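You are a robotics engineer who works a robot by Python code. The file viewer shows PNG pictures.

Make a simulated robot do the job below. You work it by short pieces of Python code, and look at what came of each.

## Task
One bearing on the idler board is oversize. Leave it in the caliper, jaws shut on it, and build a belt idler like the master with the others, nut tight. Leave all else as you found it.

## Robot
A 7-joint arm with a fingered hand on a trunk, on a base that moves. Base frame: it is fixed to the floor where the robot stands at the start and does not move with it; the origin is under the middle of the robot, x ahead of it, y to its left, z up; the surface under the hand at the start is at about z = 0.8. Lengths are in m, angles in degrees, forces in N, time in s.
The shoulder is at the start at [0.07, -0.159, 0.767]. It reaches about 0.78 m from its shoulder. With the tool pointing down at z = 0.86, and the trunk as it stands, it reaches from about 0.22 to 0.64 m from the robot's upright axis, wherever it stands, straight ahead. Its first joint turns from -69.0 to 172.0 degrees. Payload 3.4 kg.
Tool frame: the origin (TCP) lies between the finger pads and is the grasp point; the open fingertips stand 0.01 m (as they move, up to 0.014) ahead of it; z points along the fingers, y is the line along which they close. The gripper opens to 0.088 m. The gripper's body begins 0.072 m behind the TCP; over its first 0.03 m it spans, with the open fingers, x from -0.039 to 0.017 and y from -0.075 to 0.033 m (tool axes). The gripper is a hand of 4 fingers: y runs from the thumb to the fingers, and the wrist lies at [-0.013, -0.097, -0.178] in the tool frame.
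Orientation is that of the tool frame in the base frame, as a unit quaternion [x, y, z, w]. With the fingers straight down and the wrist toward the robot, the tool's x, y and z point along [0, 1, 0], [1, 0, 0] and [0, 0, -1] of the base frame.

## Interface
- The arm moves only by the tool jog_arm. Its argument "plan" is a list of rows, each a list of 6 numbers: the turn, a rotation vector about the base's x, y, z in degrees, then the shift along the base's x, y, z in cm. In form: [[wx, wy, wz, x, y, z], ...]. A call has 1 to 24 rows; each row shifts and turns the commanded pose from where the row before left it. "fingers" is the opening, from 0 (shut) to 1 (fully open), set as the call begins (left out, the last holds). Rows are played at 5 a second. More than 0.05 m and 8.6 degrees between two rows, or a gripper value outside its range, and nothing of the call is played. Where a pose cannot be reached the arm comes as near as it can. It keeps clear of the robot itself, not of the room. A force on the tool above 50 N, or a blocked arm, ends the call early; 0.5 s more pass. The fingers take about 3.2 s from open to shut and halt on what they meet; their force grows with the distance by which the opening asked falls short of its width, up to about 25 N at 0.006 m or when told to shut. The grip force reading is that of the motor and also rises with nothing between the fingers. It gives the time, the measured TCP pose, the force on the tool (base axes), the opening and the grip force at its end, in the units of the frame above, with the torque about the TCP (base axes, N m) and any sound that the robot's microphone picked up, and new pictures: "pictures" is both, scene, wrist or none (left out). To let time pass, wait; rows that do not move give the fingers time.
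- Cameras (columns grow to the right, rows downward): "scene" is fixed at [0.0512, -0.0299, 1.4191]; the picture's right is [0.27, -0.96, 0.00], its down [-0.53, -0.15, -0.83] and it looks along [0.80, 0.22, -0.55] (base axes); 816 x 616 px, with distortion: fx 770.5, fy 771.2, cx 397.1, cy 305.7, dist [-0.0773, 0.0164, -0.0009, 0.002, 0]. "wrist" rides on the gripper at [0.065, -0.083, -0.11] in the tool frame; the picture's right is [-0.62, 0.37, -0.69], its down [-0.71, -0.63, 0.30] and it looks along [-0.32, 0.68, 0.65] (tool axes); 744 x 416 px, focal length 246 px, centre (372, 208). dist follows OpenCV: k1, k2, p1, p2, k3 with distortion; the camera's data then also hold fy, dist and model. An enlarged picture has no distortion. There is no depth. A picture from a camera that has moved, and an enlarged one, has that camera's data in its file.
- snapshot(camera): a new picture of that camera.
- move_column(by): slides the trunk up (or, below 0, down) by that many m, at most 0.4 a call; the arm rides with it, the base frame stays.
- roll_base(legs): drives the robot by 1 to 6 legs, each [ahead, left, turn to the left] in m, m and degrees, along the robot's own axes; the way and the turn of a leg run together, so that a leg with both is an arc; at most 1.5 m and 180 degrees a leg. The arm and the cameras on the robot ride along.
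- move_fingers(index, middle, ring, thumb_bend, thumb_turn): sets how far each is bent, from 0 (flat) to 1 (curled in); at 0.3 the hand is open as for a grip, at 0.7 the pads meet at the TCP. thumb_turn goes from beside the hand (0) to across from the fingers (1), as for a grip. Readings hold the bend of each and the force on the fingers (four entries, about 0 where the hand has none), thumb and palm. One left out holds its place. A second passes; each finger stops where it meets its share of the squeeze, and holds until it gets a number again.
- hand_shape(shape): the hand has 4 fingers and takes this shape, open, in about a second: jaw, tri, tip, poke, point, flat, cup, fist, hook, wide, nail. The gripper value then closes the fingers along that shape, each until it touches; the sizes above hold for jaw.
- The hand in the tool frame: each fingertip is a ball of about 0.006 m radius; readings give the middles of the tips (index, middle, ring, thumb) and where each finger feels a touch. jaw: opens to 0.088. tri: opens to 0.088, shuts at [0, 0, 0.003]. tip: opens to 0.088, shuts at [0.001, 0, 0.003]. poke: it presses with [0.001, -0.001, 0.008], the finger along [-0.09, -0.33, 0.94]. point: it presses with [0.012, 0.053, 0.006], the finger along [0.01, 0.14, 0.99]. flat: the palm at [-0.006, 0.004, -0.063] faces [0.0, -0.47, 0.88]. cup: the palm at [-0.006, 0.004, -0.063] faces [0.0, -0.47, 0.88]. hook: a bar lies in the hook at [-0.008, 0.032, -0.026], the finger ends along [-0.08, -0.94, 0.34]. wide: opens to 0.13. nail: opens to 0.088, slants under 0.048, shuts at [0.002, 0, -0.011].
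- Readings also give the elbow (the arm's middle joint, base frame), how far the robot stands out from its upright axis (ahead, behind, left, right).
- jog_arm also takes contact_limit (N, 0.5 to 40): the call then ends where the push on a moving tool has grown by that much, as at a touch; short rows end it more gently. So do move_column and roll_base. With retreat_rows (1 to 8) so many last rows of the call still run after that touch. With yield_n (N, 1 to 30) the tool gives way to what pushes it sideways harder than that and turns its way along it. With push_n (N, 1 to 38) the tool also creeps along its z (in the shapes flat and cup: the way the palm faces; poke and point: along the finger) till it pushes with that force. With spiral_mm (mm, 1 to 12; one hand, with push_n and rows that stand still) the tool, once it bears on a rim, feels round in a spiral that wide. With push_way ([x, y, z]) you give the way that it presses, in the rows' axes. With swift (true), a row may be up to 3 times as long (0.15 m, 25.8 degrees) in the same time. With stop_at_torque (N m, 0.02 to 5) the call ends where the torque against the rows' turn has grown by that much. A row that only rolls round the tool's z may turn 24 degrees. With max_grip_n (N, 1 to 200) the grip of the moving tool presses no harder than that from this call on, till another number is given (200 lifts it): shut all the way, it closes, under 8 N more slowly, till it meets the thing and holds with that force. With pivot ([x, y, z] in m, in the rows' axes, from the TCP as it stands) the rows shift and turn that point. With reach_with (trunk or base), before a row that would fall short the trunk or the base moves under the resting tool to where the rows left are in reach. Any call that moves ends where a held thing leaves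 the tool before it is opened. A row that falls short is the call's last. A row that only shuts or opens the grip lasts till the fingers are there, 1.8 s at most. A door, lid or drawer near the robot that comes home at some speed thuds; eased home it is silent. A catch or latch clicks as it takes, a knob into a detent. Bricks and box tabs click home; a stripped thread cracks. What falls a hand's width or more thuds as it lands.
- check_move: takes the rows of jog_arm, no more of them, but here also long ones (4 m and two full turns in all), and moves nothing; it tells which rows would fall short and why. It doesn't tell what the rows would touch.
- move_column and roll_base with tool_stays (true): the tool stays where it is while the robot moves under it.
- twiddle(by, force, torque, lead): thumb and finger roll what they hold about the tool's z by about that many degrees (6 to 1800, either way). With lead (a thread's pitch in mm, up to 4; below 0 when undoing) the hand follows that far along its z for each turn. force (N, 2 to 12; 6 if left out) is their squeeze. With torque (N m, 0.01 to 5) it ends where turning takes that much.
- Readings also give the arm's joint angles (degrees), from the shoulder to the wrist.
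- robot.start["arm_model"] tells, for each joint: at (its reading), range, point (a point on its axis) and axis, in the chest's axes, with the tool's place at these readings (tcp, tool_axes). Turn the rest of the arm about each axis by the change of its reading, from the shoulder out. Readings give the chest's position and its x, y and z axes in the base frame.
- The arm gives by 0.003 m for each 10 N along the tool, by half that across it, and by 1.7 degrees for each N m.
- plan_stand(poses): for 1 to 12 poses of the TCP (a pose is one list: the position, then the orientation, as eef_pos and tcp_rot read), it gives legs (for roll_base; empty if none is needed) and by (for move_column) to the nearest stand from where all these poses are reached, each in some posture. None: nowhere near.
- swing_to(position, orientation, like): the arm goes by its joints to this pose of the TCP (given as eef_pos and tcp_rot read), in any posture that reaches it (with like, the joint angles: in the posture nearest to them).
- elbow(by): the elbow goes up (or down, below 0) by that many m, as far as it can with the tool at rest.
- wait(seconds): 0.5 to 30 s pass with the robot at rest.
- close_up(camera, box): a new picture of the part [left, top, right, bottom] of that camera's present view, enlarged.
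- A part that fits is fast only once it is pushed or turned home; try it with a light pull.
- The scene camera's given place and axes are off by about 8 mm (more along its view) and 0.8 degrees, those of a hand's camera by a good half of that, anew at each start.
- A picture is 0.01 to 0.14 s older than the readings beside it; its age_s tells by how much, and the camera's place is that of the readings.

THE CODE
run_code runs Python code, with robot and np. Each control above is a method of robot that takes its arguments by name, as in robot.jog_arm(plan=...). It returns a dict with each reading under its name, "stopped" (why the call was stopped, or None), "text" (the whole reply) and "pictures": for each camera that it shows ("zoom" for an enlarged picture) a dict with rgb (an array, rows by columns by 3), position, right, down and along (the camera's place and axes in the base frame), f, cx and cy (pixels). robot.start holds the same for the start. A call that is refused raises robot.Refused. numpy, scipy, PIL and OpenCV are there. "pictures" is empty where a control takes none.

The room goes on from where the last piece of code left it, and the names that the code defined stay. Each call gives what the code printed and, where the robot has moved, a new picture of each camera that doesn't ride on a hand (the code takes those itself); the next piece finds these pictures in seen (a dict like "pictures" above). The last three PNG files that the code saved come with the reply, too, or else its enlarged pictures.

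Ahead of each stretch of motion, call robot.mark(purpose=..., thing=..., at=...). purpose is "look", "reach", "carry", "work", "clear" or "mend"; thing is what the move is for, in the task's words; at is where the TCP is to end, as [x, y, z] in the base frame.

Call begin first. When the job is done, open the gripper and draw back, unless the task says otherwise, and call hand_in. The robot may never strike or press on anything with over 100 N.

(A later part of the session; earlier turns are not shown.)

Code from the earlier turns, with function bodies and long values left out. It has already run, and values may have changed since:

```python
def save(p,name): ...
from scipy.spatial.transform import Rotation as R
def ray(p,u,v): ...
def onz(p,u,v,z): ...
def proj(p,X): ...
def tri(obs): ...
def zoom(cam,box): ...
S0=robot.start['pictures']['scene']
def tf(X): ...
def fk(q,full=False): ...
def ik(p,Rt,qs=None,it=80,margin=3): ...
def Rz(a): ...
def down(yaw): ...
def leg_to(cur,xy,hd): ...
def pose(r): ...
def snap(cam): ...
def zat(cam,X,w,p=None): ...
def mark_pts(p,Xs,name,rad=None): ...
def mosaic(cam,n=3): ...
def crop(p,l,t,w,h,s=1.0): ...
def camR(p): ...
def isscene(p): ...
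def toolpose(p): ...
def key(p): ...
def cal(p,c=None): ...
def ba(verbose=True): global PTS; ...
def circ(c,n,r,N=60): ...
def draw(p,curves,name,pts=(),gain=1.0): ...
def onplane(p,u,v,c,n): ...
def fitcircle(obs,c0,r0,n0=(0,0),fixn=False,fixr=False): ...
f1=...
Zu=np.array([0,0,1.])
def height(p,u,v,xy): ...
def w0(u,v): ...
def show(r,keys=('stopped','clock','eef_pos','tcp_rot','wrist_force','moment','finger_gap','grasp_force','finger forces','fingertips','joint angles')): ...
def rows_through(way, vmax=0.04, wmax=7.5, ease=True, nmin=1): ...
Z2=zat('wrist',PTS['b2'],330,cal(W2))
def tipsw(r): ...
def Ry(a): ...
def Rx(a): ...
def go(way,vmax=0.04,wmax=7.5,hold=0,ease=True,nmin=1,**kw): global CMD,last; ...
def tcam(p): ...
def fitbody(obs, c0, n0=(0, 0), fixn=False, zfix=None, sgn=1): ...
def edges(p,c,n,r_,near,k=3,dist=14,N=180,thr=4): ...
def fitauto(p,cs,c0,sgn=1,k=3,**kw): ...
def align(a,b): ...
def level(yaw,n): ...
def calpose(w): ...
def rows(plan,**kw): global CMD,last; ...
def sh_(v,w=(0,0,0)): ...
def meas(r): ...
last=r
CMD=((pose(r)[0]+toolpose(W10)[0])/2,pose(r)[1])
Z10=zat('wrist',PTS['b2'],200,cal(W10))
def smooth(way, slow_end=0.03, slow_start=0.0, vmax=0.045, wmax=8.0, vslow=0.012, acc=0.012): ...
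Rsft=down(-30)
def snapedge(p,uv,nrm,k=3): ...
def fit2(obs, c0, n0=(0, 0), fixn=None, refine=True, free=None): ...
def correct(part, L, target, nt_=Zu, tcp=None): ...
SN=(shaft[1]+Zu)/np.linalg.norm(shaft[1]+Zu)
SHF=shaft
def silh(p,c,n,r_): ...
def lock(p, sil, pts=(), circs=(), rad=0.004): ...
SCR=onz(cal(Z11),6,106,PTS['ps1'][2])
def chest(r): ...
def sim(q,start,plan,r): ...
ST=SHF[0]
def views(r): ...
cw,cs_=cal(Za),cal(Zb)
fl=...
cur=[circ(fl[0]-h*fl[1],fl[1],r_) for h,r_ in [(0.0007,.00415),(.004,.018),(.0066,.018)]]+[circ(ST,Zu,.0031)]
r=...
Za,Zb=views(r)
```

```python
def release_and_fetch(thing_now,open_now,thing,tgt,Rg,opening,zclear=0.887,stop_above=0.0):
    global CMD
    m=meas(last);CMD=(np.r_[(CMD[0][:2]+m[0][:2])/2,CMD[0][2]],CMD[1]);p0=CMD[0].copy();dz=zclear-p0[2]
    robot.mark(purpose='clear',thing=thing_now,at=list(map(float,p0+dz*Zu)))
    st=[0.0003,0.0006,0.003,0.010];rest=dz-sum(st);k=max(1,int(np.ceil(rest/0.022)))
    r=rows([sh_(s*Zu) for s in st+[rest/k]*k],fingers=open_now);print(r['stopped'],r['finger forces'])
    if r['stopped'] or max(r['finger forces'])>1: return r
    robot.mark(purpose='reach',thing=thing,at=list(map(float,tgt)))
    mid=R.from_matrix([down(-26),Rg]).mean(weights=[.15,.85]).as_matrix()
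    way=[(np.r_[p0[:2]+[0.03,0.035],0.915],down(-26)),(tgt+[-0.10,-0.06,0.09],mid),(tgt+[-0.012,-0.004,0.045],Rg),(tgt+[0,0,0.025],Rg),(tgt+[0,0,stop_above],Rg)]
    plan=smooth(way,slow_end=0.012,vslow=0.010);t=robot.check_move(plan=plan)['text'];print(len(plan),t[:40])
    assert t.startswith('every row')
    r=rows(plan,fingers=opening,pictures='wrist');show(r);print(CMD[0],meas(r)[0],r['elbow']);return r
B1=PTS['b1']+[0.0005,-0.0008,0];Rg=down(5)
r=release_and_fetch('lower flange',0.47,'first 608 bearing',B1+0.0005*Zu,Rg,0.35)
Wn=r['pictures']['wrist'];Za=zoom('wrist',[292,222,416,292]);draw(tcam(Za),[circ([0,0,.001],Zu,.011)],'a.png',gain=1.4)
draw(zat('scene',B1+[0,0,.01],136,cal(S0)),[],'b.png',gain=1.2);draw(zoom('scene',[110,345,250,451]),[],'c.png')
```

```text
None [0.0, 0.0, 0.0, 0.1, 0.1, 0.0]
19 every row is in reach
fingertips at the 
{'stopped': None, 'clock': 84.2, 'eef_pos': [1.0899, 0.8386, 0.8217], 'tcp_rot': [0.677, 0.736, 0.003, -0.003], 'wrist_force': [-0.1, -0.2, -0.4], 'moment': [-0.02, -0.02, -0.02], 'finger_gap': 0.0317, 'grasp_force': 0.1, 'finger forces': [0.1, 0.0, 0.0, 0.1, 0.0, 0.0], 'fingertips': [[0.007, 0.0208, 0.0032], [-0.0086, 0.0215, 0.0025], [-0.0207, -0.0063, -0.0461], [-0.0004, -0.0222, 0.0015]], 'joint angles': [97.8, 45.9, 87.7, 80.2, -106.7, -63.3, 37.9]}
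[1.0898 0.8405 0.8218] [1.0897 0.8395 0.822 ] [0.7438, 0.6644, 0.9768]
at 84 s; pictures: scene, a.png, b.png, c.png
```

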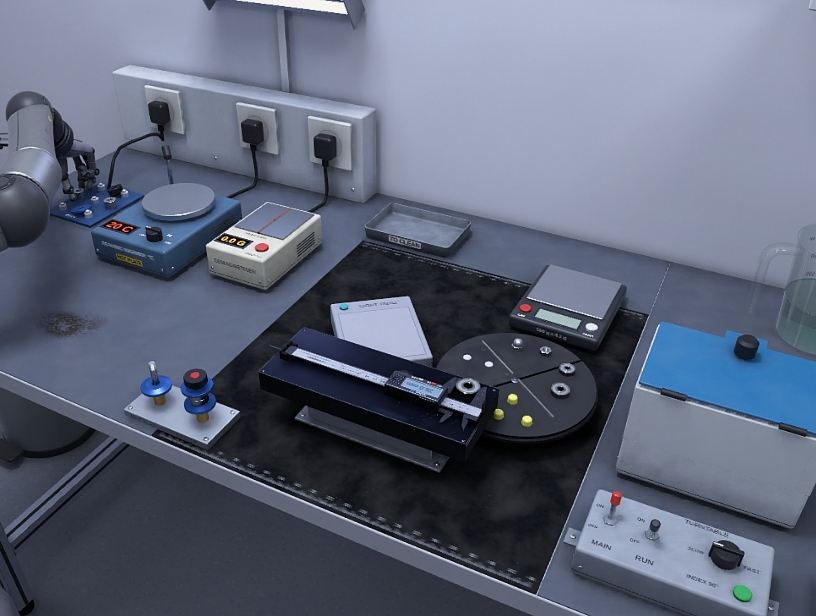

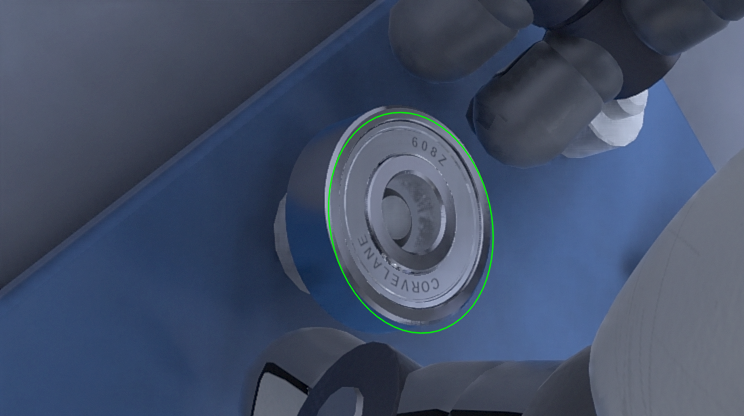

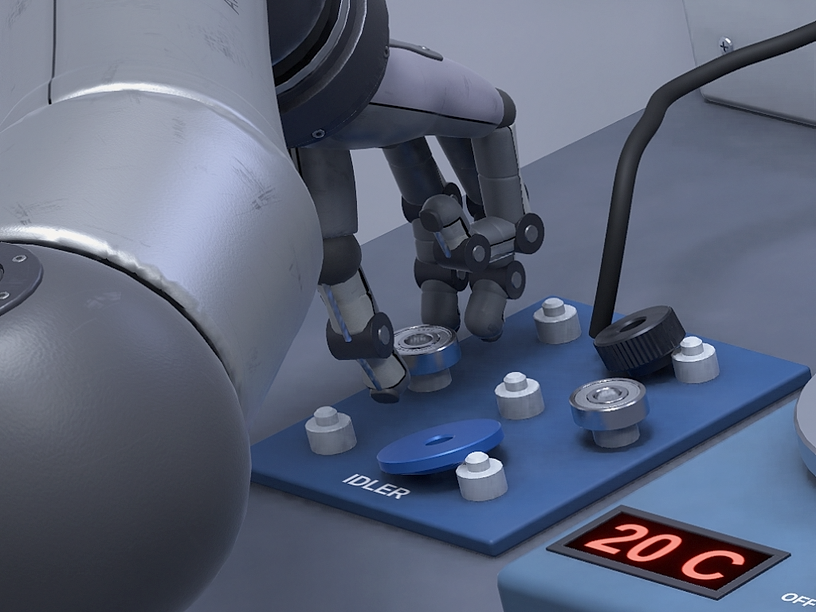

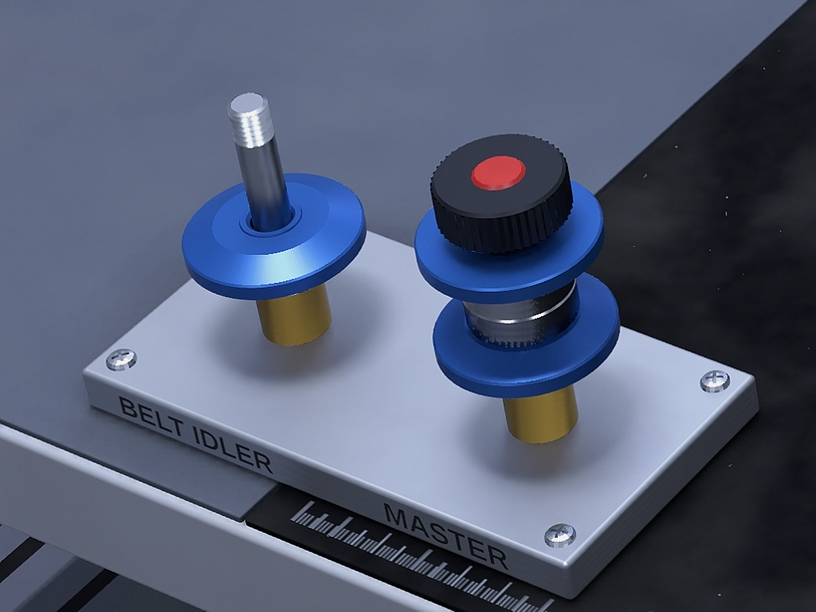

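```python
def grip_and_carry(thing,zend,hov,Rh=Rsft,force=8):
    r=rows([[0]*6],fingers=0,max_grip_n=force,pictures='wrist');show(r);print(r.get('touch'))
    draw(zoom('wrist',[292,222,416,292]),[],'c.png',gain=1.4)
    f=r['finger forces'];assert f[0]>1 and f[1]>1 and f[4]>3 and r['finger_gap']>0.012
    robot.mark(purpose='carry',thing=thing,at=[float(ST[0]),float(ST[1]),zend])
    p0,R0=CMD;mid=R.from_matrix([Rh,R0]).mean(weights=[.15,.85]).as_matrix();m2=R.from_matrix([Rh,R0]).mean(weights=[.92,.08]).as_matrix()
    way=[(p0+[0,0,0.018],R0),(p0+[-0.03,-0.015,0.055],R0),(p0+[-0.10,-0.07,0.095],mid),(hov+[0.06,0.06,0.035],m2),(hov+[0.008,0.008,0.012],Rh),(hov,Rh)]
    plan=smooth(way,slow_end=0.005,slow_start=0.008,vslow=0.009);t=robot.check_move(plan=plan)['text'];print(len(plan),t[:40]);assert t.startswith('every row')
    r=rows(plan,pictures='wrist');show(r);print(r.get('touch'),r['elbow']);print(CMD[0],meas(r)[0]);return r
r=grip_and_carry('first 608 bearing onto the idler shaft',0.847,ST+[0.0003,0.0003,0.016])
Za,Zb=views(r)
```

```text
{'stopped': None, 'clock': 86.1, 'eef_pos': [1.0897, 0.8384, 0.8218], 'tcp_rot': [0.678, 0.735, 0.004, -0.003], 'wrist_force': [-0.6, -0.7, 0.5], 'moment': [-0.02, 0.01, 0.01], 'finger_gap': 0.0182, 'grasp_force': 5.8, 'finger forces': [2.7, 1.8, 0.0, 0.1, 4.4, 0.0], 'fingertips': [[0.0072, 0.0135, 0.003], [-0.008, 0.0119, 0.0032], [-0.0215, -0.0066, -0.0516], [0.0003, -0.0156, 0.0013]], 'joint angles': [97.8, 45.9, 87.6, 80.2, -106.7, -63.3, 37.9]}
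[[0.0069, 0.011, 0.0029], [-0.0047, 0.0083, 0.004], None, [0.0009, -0.0113, 0.0026]]
19 every row is in reach
fingertips at the 
{'stopped': None, 'clock': 91.1, 'eef_pos': [0.6419, 0.4172, 0.8858], 'tcp_rot': [0.866, 0.501, 0.003, -0.002], 'wrist_force': [-0.9, -0.3, 0.0], 'moment': [0.01, -0.01, 0.06], 'finger_gap': 0.0144, 'grasp_force': 5.4, 'finger forces': [3.5, 1.9, 0.0, 0.0, 5.1, 0.1], 'fingertips': [[0.0084, 0.0137, 0.0049], [-0.0072, 0.0107, 0.0031], [-0.0205, -0.0036, -0.0556], [0.0013, -0.0156, 0.0023]], 'joint angles': [118.9, 133.2, 108.0, 105.3, -100.7, -95.1, -1.6]}
[[0.0069, 0.0094, 0.0045], [-0.0035, 0.0084, 0.0033], None, [0.0012, -0.0111, 0.003]] [0.3825, 0.5949, 0.8745]
[0.6427 0.4174 0.8856] [0.6426 0.417  0.8863]
at 91 s; pictures: scene, c.png, a.png, b.png
```

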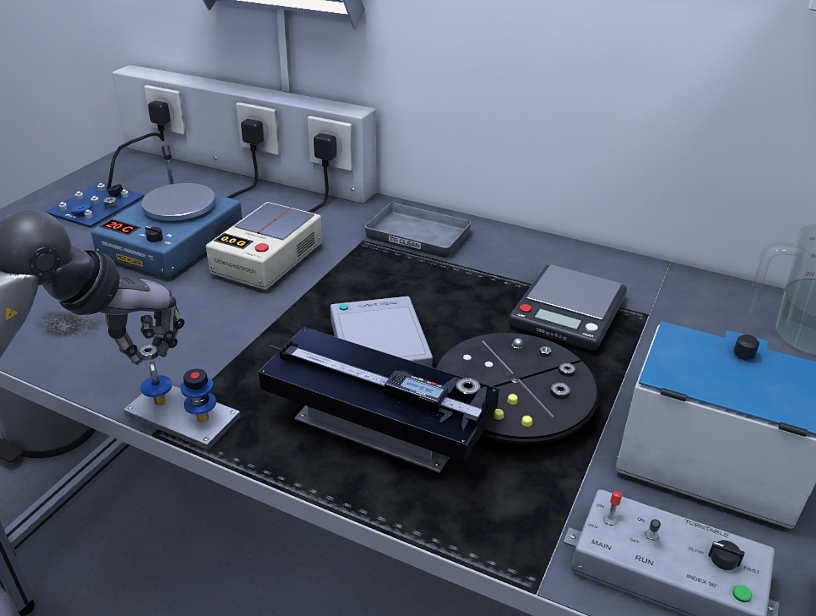

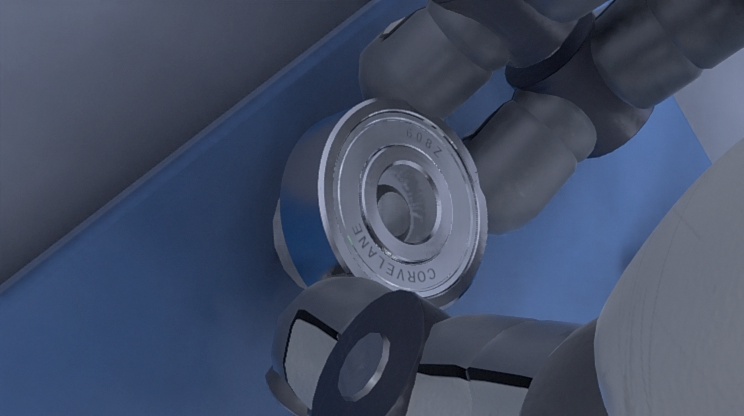

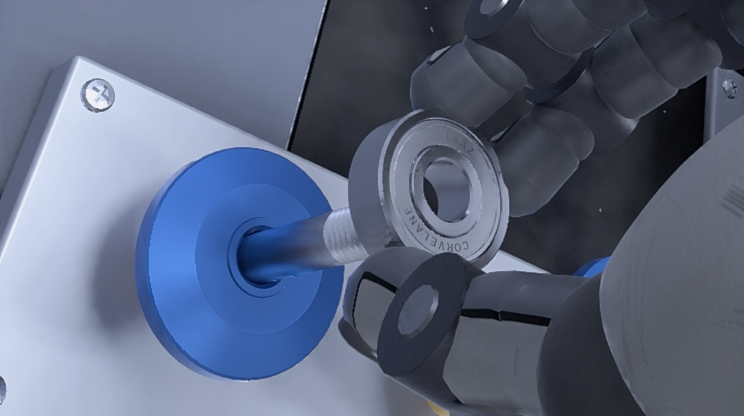

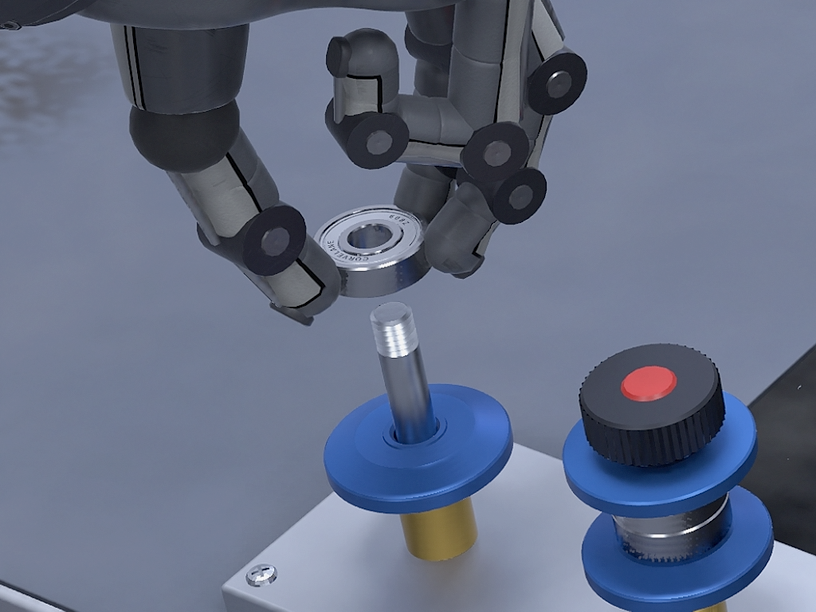

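```python
lock(Za,[(275,227),(300,220),(322,214),(285,277),(310,271),(332,266)],pts=[(SCR,97,95)])
cw,cs_=cal(Za),cal(Zb)
be=fit2([(cw,[(.0065,.011,[(348,190),(353,160),(370,135),(353,225)]),(.0005,.011,[(378,175),(385,143),(403,118),(384,215),(430,109),(495,152),(509,195),(507,232),(492,260)]),(.0004,.004,[(424,180),(443,156),(469,198),(455,222)])]),
 (cs_,[(.0005,.011,[(320,230),(345,213),(380,205),(410,211),(350,270),(380,268),(410,256)]),(.0065,.011,[(350,297),(375,297),(400,291),(422,277)]),(.0004,.004,[(350,241),(370,225),(392,234),(372,249)])])],CMD[0])
print('bottom-shaft',(be[0]-.007*be[1]-ST)*1e3)
def bcur(be): return [circ(be[0]-h*be[1],be[1],r_) for h,r_ in [(0.0004,.004),(.0005,.011),(.0065,.011)]]+[circ(ST,Zu,.0031),circ(ST-.0085*SHF[1],Zu,.004)]
draw(crop(cw,300,95,300,190,2.6),bcur(be),'a.png',gain=1.4);draw(crop(cs_,280,195,220,170,3.6),bcur(be),'b.png',gain=1.3)
```

```text
lock [-0.6402  0.1115  1.0273] [-0.0286 -0.0012 -0.0362] res [ 1.   1.6  2.  -2.1 -2.3 -1.4  0.3 -0.3]
fit [644.   418.9  886.56] [0.0492 0.0216 0.9986] tilt 3.08 rms 1.51 max 4.1 []
bottom-shaft [1.2773 1.6205 9.9803]
at 91 s; pictures: a.png, b.png
```

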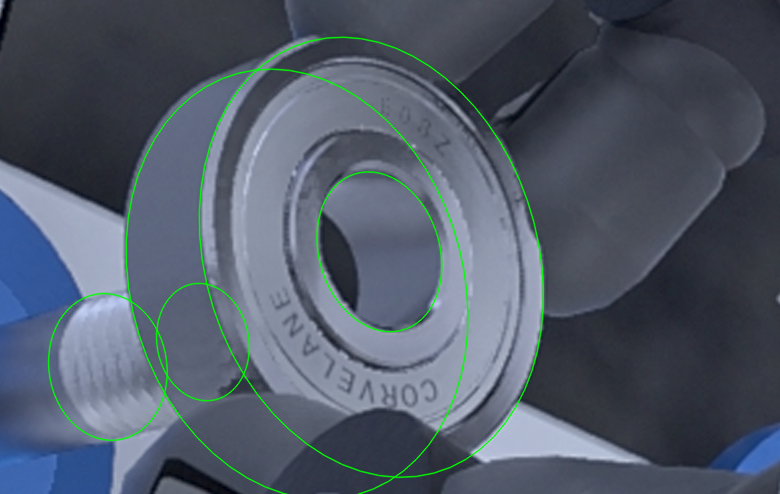

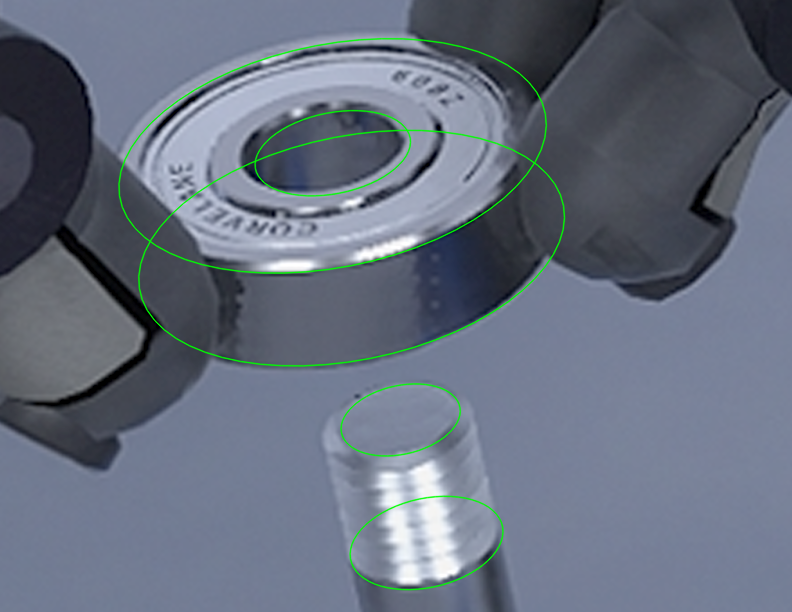

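```python
def un(pts,l,t,s): return [(l+(u-.5)/s+.5,t+(v-.5)/s+.5) for u,v in pts]
lock(Za,[(275,227),(300,220),(322,214),(285,277),(310,271),(332,266)],pts=[(SCR,97,95)],circs=[(.0085,.004,un([(58,362),(64,325),(70,408)],300,95,2.6))],rad=.0039)
cw=cal(Za)
w_=lambda p:un(p,300,95,2.6);s_=lambda p:un(p,280,195,3.6)
be=fit2([(cw,[(.0063,.011,w_([(124,230),(133,170),(160,112),(200,78),(130,295)])),(.0007,.011,w_([(202,200),(215,130),(250,70),(300,38),(210,290),(350,37),(530,205),(543,280),(535,370),(500,435)])),(0,.006,w_([(284,215),(305,150),(360,128),(430,165),(470,265),(455,335),(400,370),(320,325)]))]),
 (cs_,[(.0007,.011,s_([(150,118),(230,68),(330,38),(400,33),(230,268),(300,273),(400,259),(480,222)])),(.0063,.011,s_([(240,364),(320,368),(400,354),(480,320),(535,277)])),(0,.006,s_([(206,165),(240,115),(410,92),(443,135),(400,192),(320,216),(240,208)]))])],be[0],free=[.006])
print('bottom-shaft',(be[0]-.007*be[1]-ST)*1e3)
draw(crop(cw,300,95,300,190,2.6),bcur(be),'a.png',gain=1.4);draw(crop(cs_,280,195,220,170,3.6),bcur(be),'b.png',gain=1.3)
```

```text
lock [-0.6283  0.121   0.2587] [-0.042  -0.0276 -0.0713] res [ 0.3  0.9  1.3 -1.5 -1.6 -0.7  1.2 -0.8  0.5  0.3  0.1]
fit [643.96 419.26 886.19] [0.0344 0.0177 0.9993] tilt 2.22 rms 1.59 max 5.3 [0.1145]
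bottom-shaft [1.3422 2.006  9.6071]
at 91 s; pictures: a.png, b.png
```

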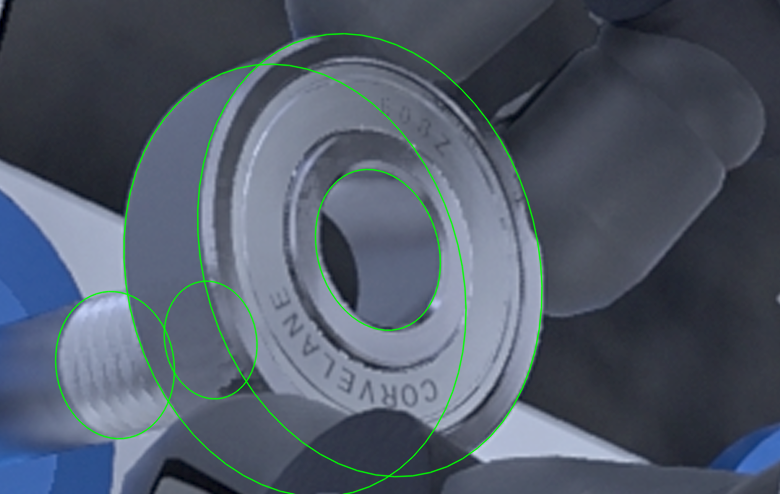

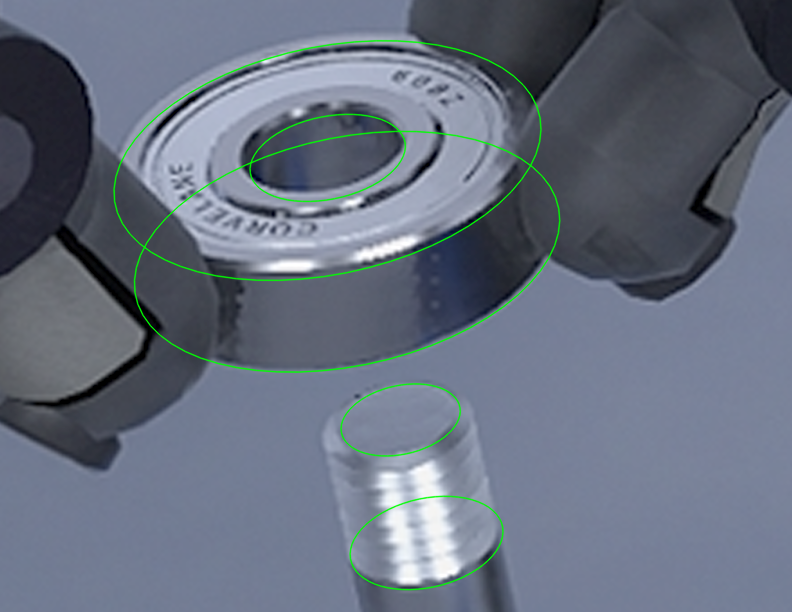

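```python
def insert(part,L,seat,limit=4,extra=(0,0,0)):
    c,n=part;b=c-L*n;gap=b[2]-ST[2]
    g=correct(part,L,ST+0.003*Zu+np.array(extra),SN)
    d=g[0]-CMD[0];w=np.degrees(R.from_matrix(g[1]@CMD[1].T).as_rotvec())
    body=seat-0.005-0.003;k=max(1,int(np.ceil(body/0.004)))
    plan=[sh_(d*[.7,.7,.5],w*.7),sh_(d*[.3,.3,.5],w*.3)]+[sh_(-0.0016*Zu)]*5+[sh_(-body/k*Zu)]*k+[sh_(-0.0013*Zu)]*3
    r=rows(plan,contact_limit=limit,pictures='wrist');show(r);print(r.get('touch'),CMD[0],meas(r)[0]);return r
r=insert(be,.007,0.0296)
Za,Zb=views(r)
```

```text
{'stopped': "stopped in row 16: the force on the tool changed by as much as was asked; the commanded pose now lies on the row's line, as far along as the tool got", 'clock': 95.0, 'eef_pos': [0.6412, 0.4146, 0.848], 'tcp_rot': [0.865, 0.501, 0.022, -0.001], 'wrist_force': [0.5, 0.0, 0.3], 'moment': [-0.01, -0.01, -0.02], 'finger_gap': 0.0163, 'grasp_force': 7.8, 'finger forces': [4.6, 2.9, 0.1, 0.0, 6.5, 0.0], 'fingertips': [[0.0073, 0.0128, 0.0025], [-0.0084, 0.011, 0.003], [-0.0205, -0.0036, -0.0556], [0.0013, -0.0156, 0.0023]], 'joint angles': [122.5, 138.2, 101.5, 106.8, -101.6, -90.0, -3.7]}
[[0.0065, 0.01, 0.0037], [-0.0053, 0.0081, 0.0037], None, [0.0008, -0.0118, 0.0013]] [0.6412 0.4146 0.848 ] [0.6415 0.4151 0.8482]
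at 95 s; pictures: scene, a.png, b.png
```

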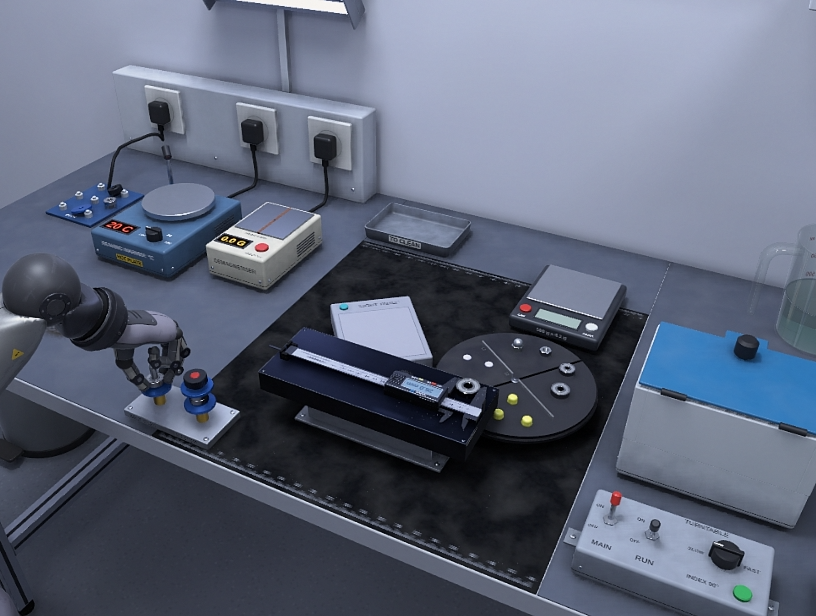

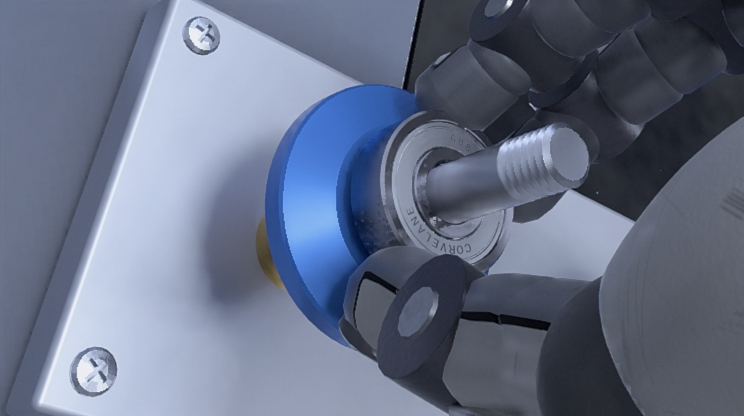

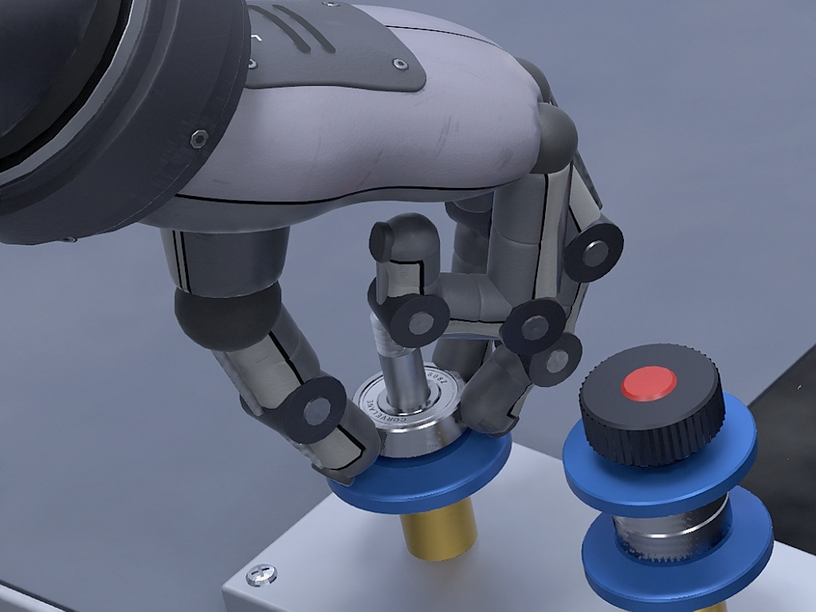

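```python
B3=PTS['b3']+[0.0005,-0.0005,0];Rg=down(-8)
r=release_and_fetch('first 608 bearing',0.33,'second 608 bearing',B3+0.0008*Zu,Rg,0.33)
Wn=r['pictures']['wrist'];Za=zoom('wrist',[292,222,416,292]);draw(tcam(Za),[circ([0,0,.001],Zu,.011)],'a.png',gain=1.4)
draw(zat('scene',B3+[0,0,.01],136,cal(S0)),[],'b.png',gain=1.2);draw(zoom('scene',[110,345,250,451]),[],'c.png')
```

```text
None [0.1, 0.0, 0.0, 0.0, 0.0, 0.0]
17 every row is in reach
fingertips at the 
{'stopped': None, 'clock': 102.4, 'eef_pos': [1.074, 0.7631, 0.8224], 'tcp_rot': [0.756, 0.654, -0.001, -0.001], 'wrist_force': [-0.3, -0.6, 0.5], 'moment': [0.02, 0.01, 0.02], 'finger_gap': 0.0295, 'grasp_force': 0.1, 'finger forces': [0.1, 0.0, 0.0, 0.0, 0.0, 0.0], 'fingertips': [[0.0076, 0.0203, 0.0027], [-0.0082, 0.0204, 0.0028], [-0.0208, -0.0068, -0.047], [0.0006, -0.0212, 0.0023]], 'joint angles': [98.7, 54.5, 87.0, 84.3, -111.0, -67.6, 45.8]}
[1.0735 0.7644 0.822 ] [1.0745 0.7638 0.8227] [0.7141, 0.6297, 0.9778]
at 102 s; pictures: scene, a.png, b.png, c.png
```

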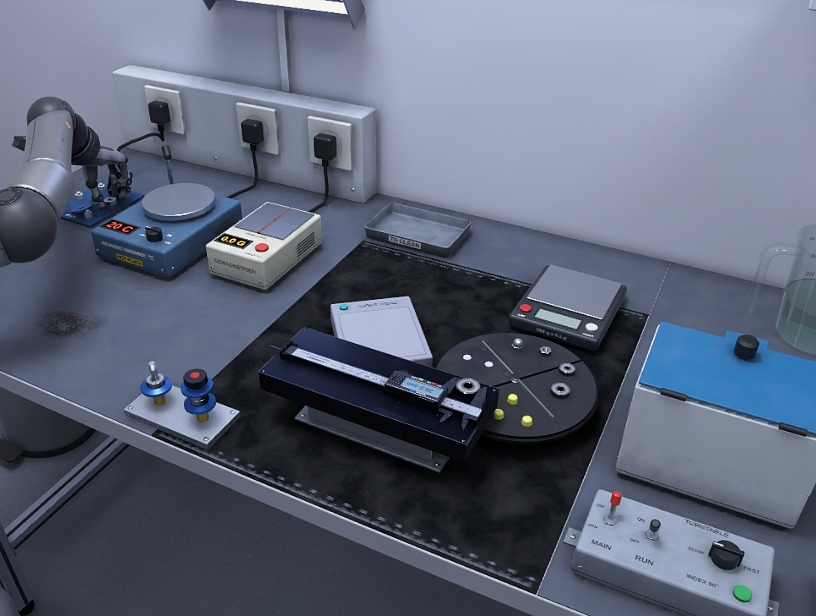

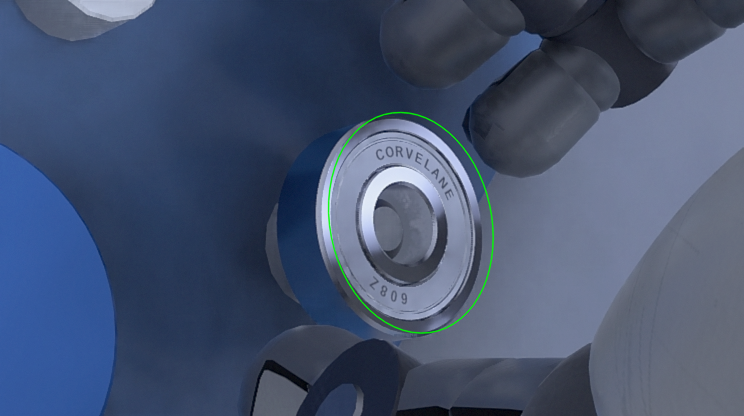

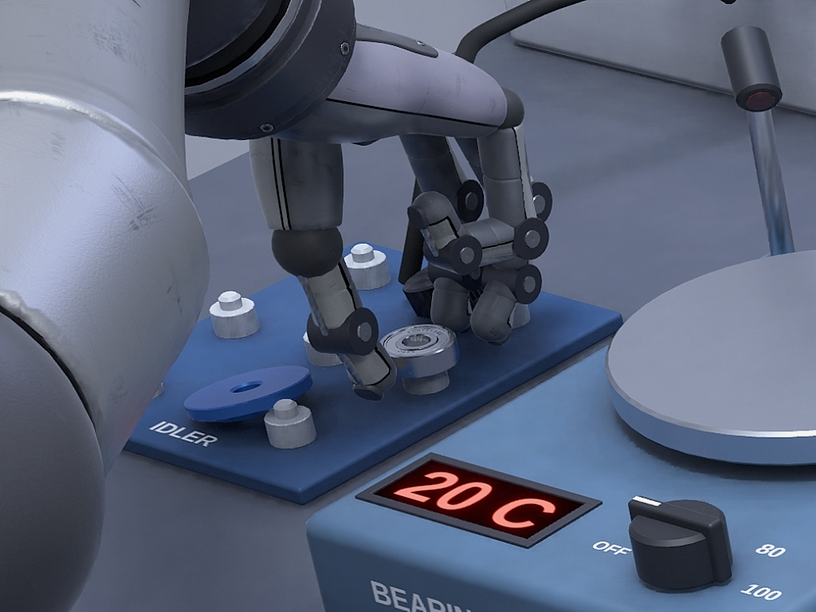

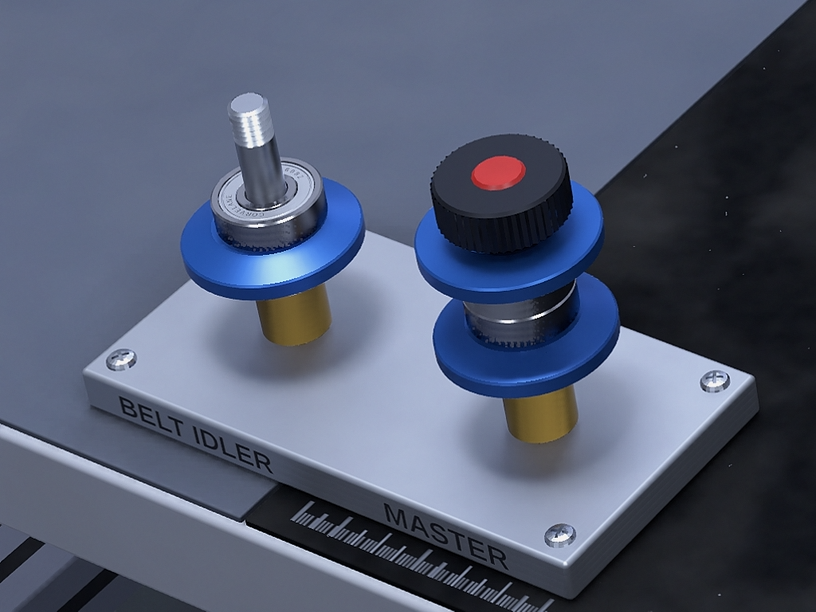

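```python
W15=Wn;Z15f=zat('wrist',PTS['fl1'],124,cal(W15));Z15w=zoom('wrist',[180,150,500,329])
def grip_and_carry(thing,zend,hov,Rh=Rsft,force=8,adj=None):
    r=rows(([sh_(adj)] if adj is not None else [])+[[0]*6]*(5 if adj is not None else 1),fingers=0,max_grip_n=force,pictures='wrist');show(r);print(r.get('touch'))
    draw(zoom('wrist',[292,222,416,292]),[],'c.png',gain=1.4)
    f=r['finger forces'];assert f[0]>1 and f[1]>1 and f[4]>3 and r['finger_gap']>0.012
    return carry(thing,zend,hov,Rh)
def carry(thing,zend,hov,Rh=Rsft):
    robot.mark(purpose='carry',thing=thing,at=[float(ST[0]),float(ST[1]),zend])
    p0,R0=CMD;mid=R.from_matrix([Rh,R0]).mean(weights=[.15,.85]).as_matrix();m2=R.from_matrix([Rh,R0]).mean(weights=[.92,.08]).as_matrix()
    way=[(p0+[0,0,0.018],R0),(p0+[-0.03,-0.008,0.055],R0),(p0+[-0.10,-0.06,0.095],mid),(hov+[0.06,0.06,0.035],m2),(hov+[0.008,0.008,0.012],Rh),(hov,Rh)]
    plan=smooth(way,slow_end=0.005,slow_start=0.008,vslow=0.009);t=robot.check_move(plan=plan)['text'];print(len(plan),t[:40]);assert t.startswith('every row')
    r=rows(plan,pictures='wrist');show(r);print(r.get('touch'),r['elbow']);print(CMD[0],meas(r)[0]);return r
r=grip_and_carry('second 608 bearing onto the idler shaft',0.854,ST+[0.0,0.0,0.016],adj=[-0.0004,0,-0.0012])
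Za,Zb=views(r)
```

```text
{'stopped': None, 'clock': 104.2, 'eef_pos': [1.0741, 0.7629, 0.822], 'tcp_rot': [0.756, 0.654, -0.001, -0.001], 'wrist_force': [1.4, -0.3, -0.2], 'moment': [0.0, 0.01, 0.01], 'finger_gap': 0.0178, 'grasp_force': 5.5, 'finger forces': [2.4, 2.2, 0.0, 0.1, 4.2, 0.0], 'fingertips': [[0.0067, 0.0137, 0.0031], [-0.009, 0.0116, 0.0022], [-0.0208, -0.0063, -0.0518], [0.0002, -0.0159, 0.0023]], 'joint angles': [98.7, 54.7, 86.9, 84.5, -111.1, -67.5, 46.0]}
[[0.0052, 0.01, 0.0032], [-0.0047, 0.0075, 0.0026], None, [0.0005, -0.0108, 0.002]]
18 every row is in reach
fingertips at the 
{'stopped': None, 'clock': 108.9, 'eef_pos': [0.6423, 0.4156, 0.8874], 'tcp_rot': [0.867, 0.498, 0.001, -0.002], 'wrist_force': [0.7, 0.3, -0.3], 'moment': [0.01, 0.0, 0.02], 'finger_gap': 0.0169, 'grasp_force': 5.6, 'finger forces': [2.9, 2.2, 0.0, 0.0, 4.6, 0.0], 'fingertips': [[0.0071, 0.0134, 0.0034], [-0.0086, 0.0105, 0.0027], [-0.0207, -0.0043, -0.0548], [0.0002, -0.0159, 0.0023]], 'joint angles': [119.9, 132.7, 108.0, 105.1, -101.5, -96.2, -1.6]}
[[0.0041, 0.0105, 0.0021], [-0.0052, 0.008, 0.0029], None, [0.0006, -0.0118, 0.0019]] [0.3869, 0.5963, 0.8702]
[0.6424 0.4171 0.8856] [0.6429 0.4156 0.8873]
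at 109 s; pictures: scene, c.png, a.png, b.png
```

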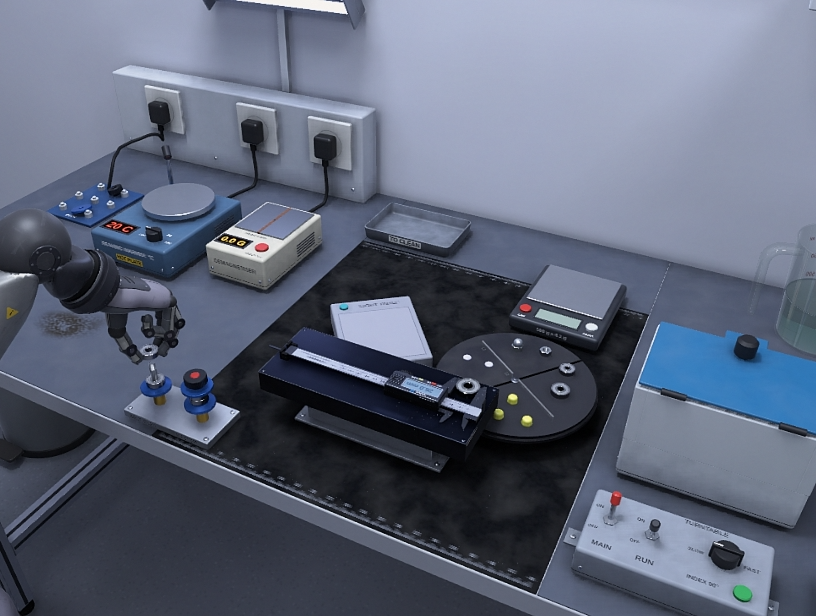

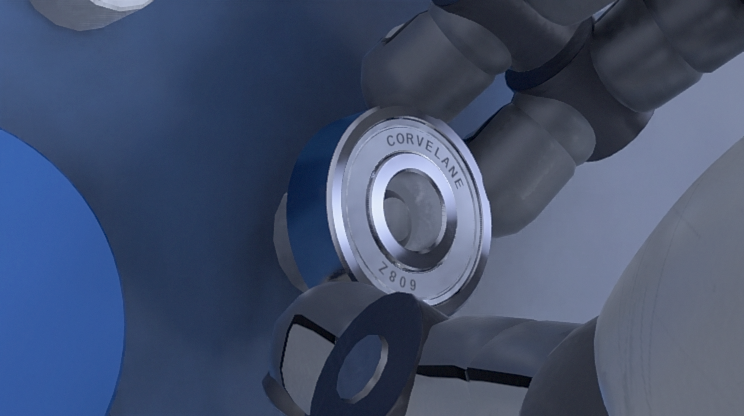

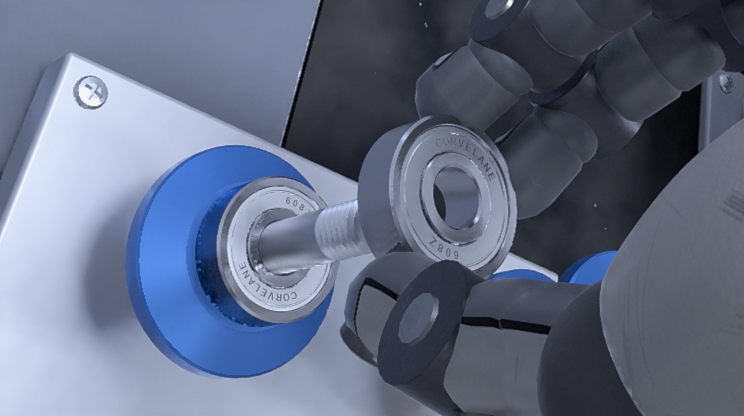

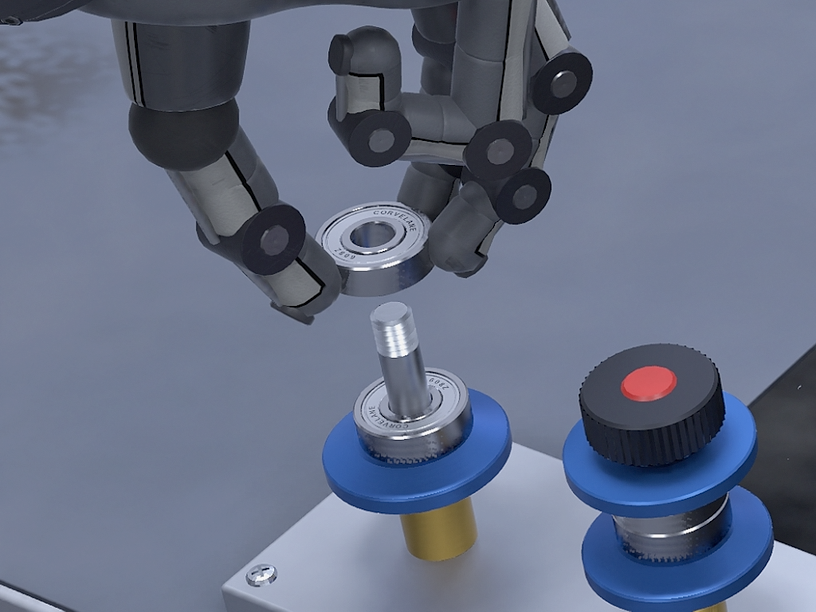

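```python
lock(Za,[(285,219),(300,215),(315,211),(295,270),(310,266),(325,263)],pts=[(SCR,91,92)],circs=[(.0085,.004,[(315,230),(318,215),(320,248)])],rad=.0039)
cw,cs_=cal(Za),cal(Zb)
be=fit2([(cw,[(.0063,.011,[(357,195),(362,165),(378,140),(362,230),(372,252)]),(.0007,.011,[(388,182),(394,150),(412,125),(394,222),(440,114),(500,152),(517,205),(514,238),(500,266)]),(0,.0061,[(420,188),(428,162),(450,152),(476,166),(492,205),(485,232),(463,244),(433,226)])]),
 (cs_,[(.0007,.011,[(322,226),(346,209),(380,201),(410,207),(350,270),(382,268),(412,255)]),(.0063,.011,[(350,296),(375,297),(400,291),(424,276)]),(0,.0061,[(340,240),(350,225),(396,219),(406,231),(394,248),(372,255),(350,252)])])],CMD[0])
print('bottom-shaft',(be[0]-.007*be[1]-ST)*1e3)
draw(crop(cw,300,100,300,190,2.6),bcur(be),'a.png',gain=1.4);draw(crop(cs_,280,190,220,170,3.6),bcur(be),'b.png',gain=1.3)
```

```text
lock [-1.0086  0.2298  0.1921] [-0.0081 -0.0186 -0.0547] res [ 0.1  0.7  1.1  0.2 -1.7 -2.7  0.5 -0.6  0.3 -0.1  0.4]
fit [642.58 417.69 888.  ] [ 0.0117 -0.0306  0.9995] tilt 1.88 rms 1.43 max 3.1 []
bottom-shaft [ 0.1145  0.7814 11.412 ]
at 109 s; pictures: a.png, b.png
```

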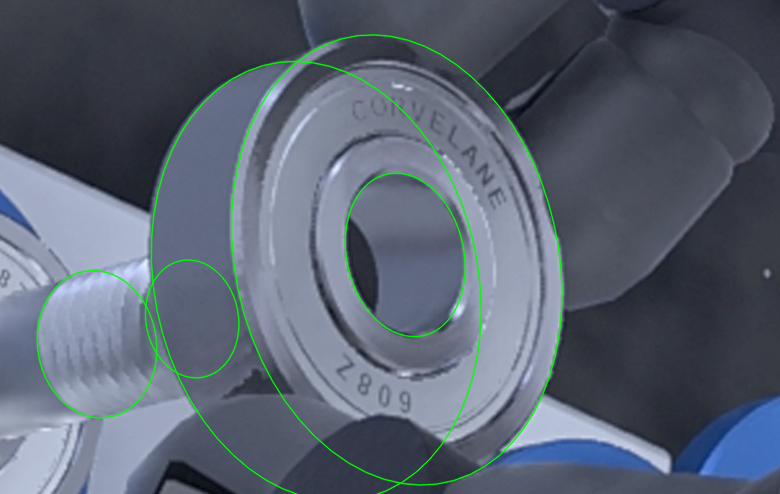

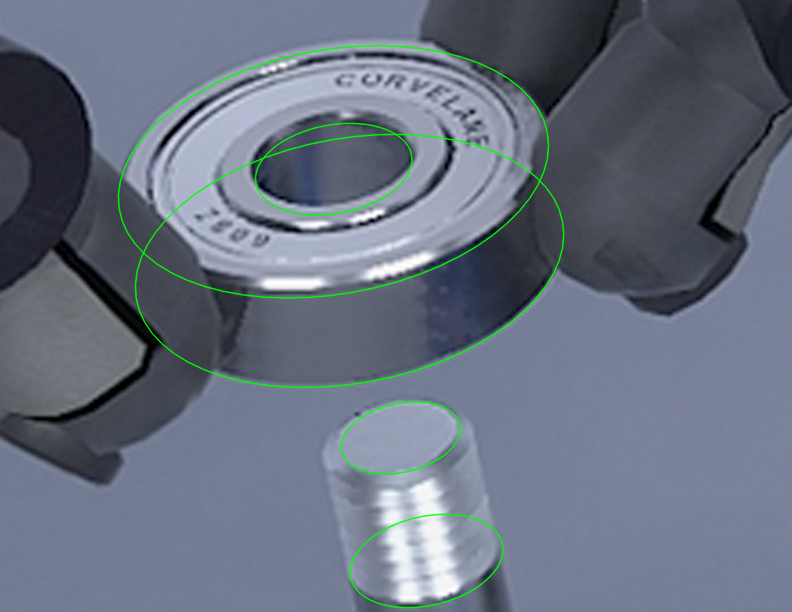

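```python
r=insert(be,.007,0.0226)
Za,Zb=views(r)
draw(Z15f,[circ(f1[0]+PTS['fl1']-np.array([1.0426,0.8027,0.8148]),f1[1],.018)],'c.png',gain=1.3)
```

```text
{'stopped': None, 'clock': 112.2, 'eef_pos': [0.6416, 0.4141, 0.8542], 'tcp_rot': [0.867, 0.498, -0.002, 0.01], 'wrist_force': [-0.7, -0.7, 1.3], 'moment': [0.0, 0.03, -0.01], 'finger_gap': 0.0153, 'grasp_force': 5.8, 'finger forces': [2.8, 2.3, 0.0, 0.0, 4.7, 0.1], 'fingertips': [[0.0071, 0.0134, 0.0034], [-0.0068, 0.011, 0.003], [-0.0207, -0.0043, -0.0548], [-0.0004, -0.0179, 0.003]], 'joint angles': [122.7, 137.6, 101.8, 108.7, -104.2, -90.9, -3.1]}
[[0.0042, 0.0098, 0.0029], [-0.0052, 0.0074, 0.0039], None, [0.0006, -0.0118, 0.0027]] [0.6422 0.4165 0.8507] [0.6427 0.415  0.8543]
at 112 s; pictures: scene, a.png, b.png, c.png
```

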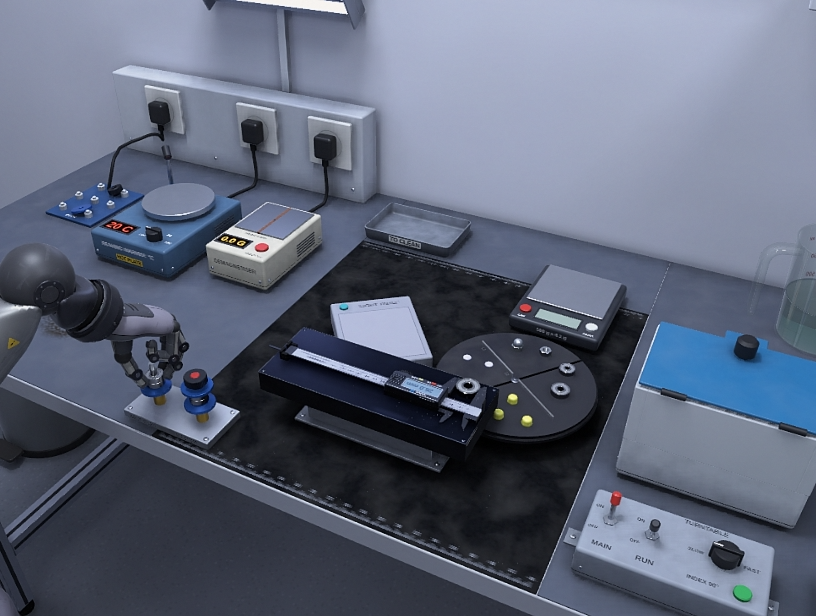

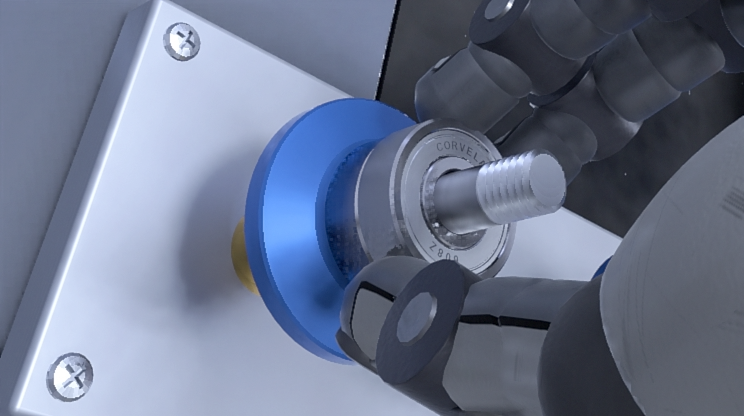

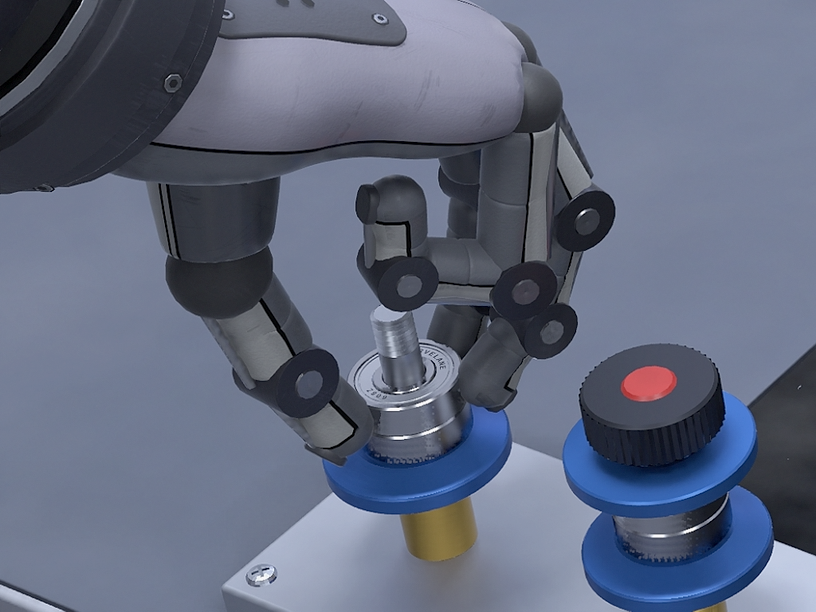

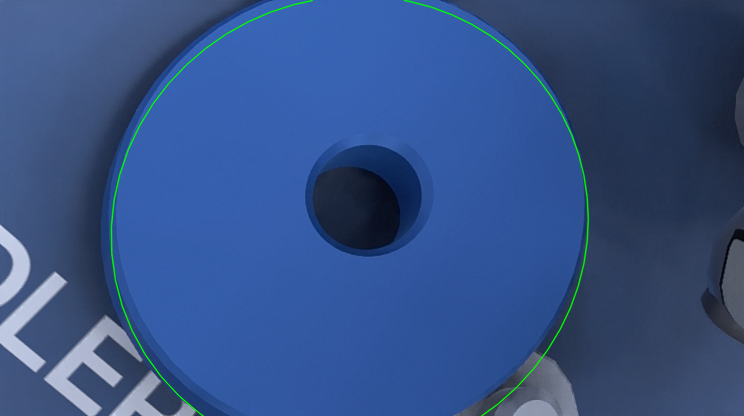

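```python
Zsb=zoom('scene',[30,155,166,257])
Qa=crop(Zsb,235,275,200,120,4);Qb=crop(Z2,170,170,220,190,3);Qc=crop(Z10,250,220,160,115,4.5)
draw(Qa,[],'a.png',gain=1.4);draw(Qb,[],'b.png',gain=1.4);draw(Qc,[],'c.png',gain=1.4)
```

```text
at 112 s; pictures: a.png, b.png, c.png
```

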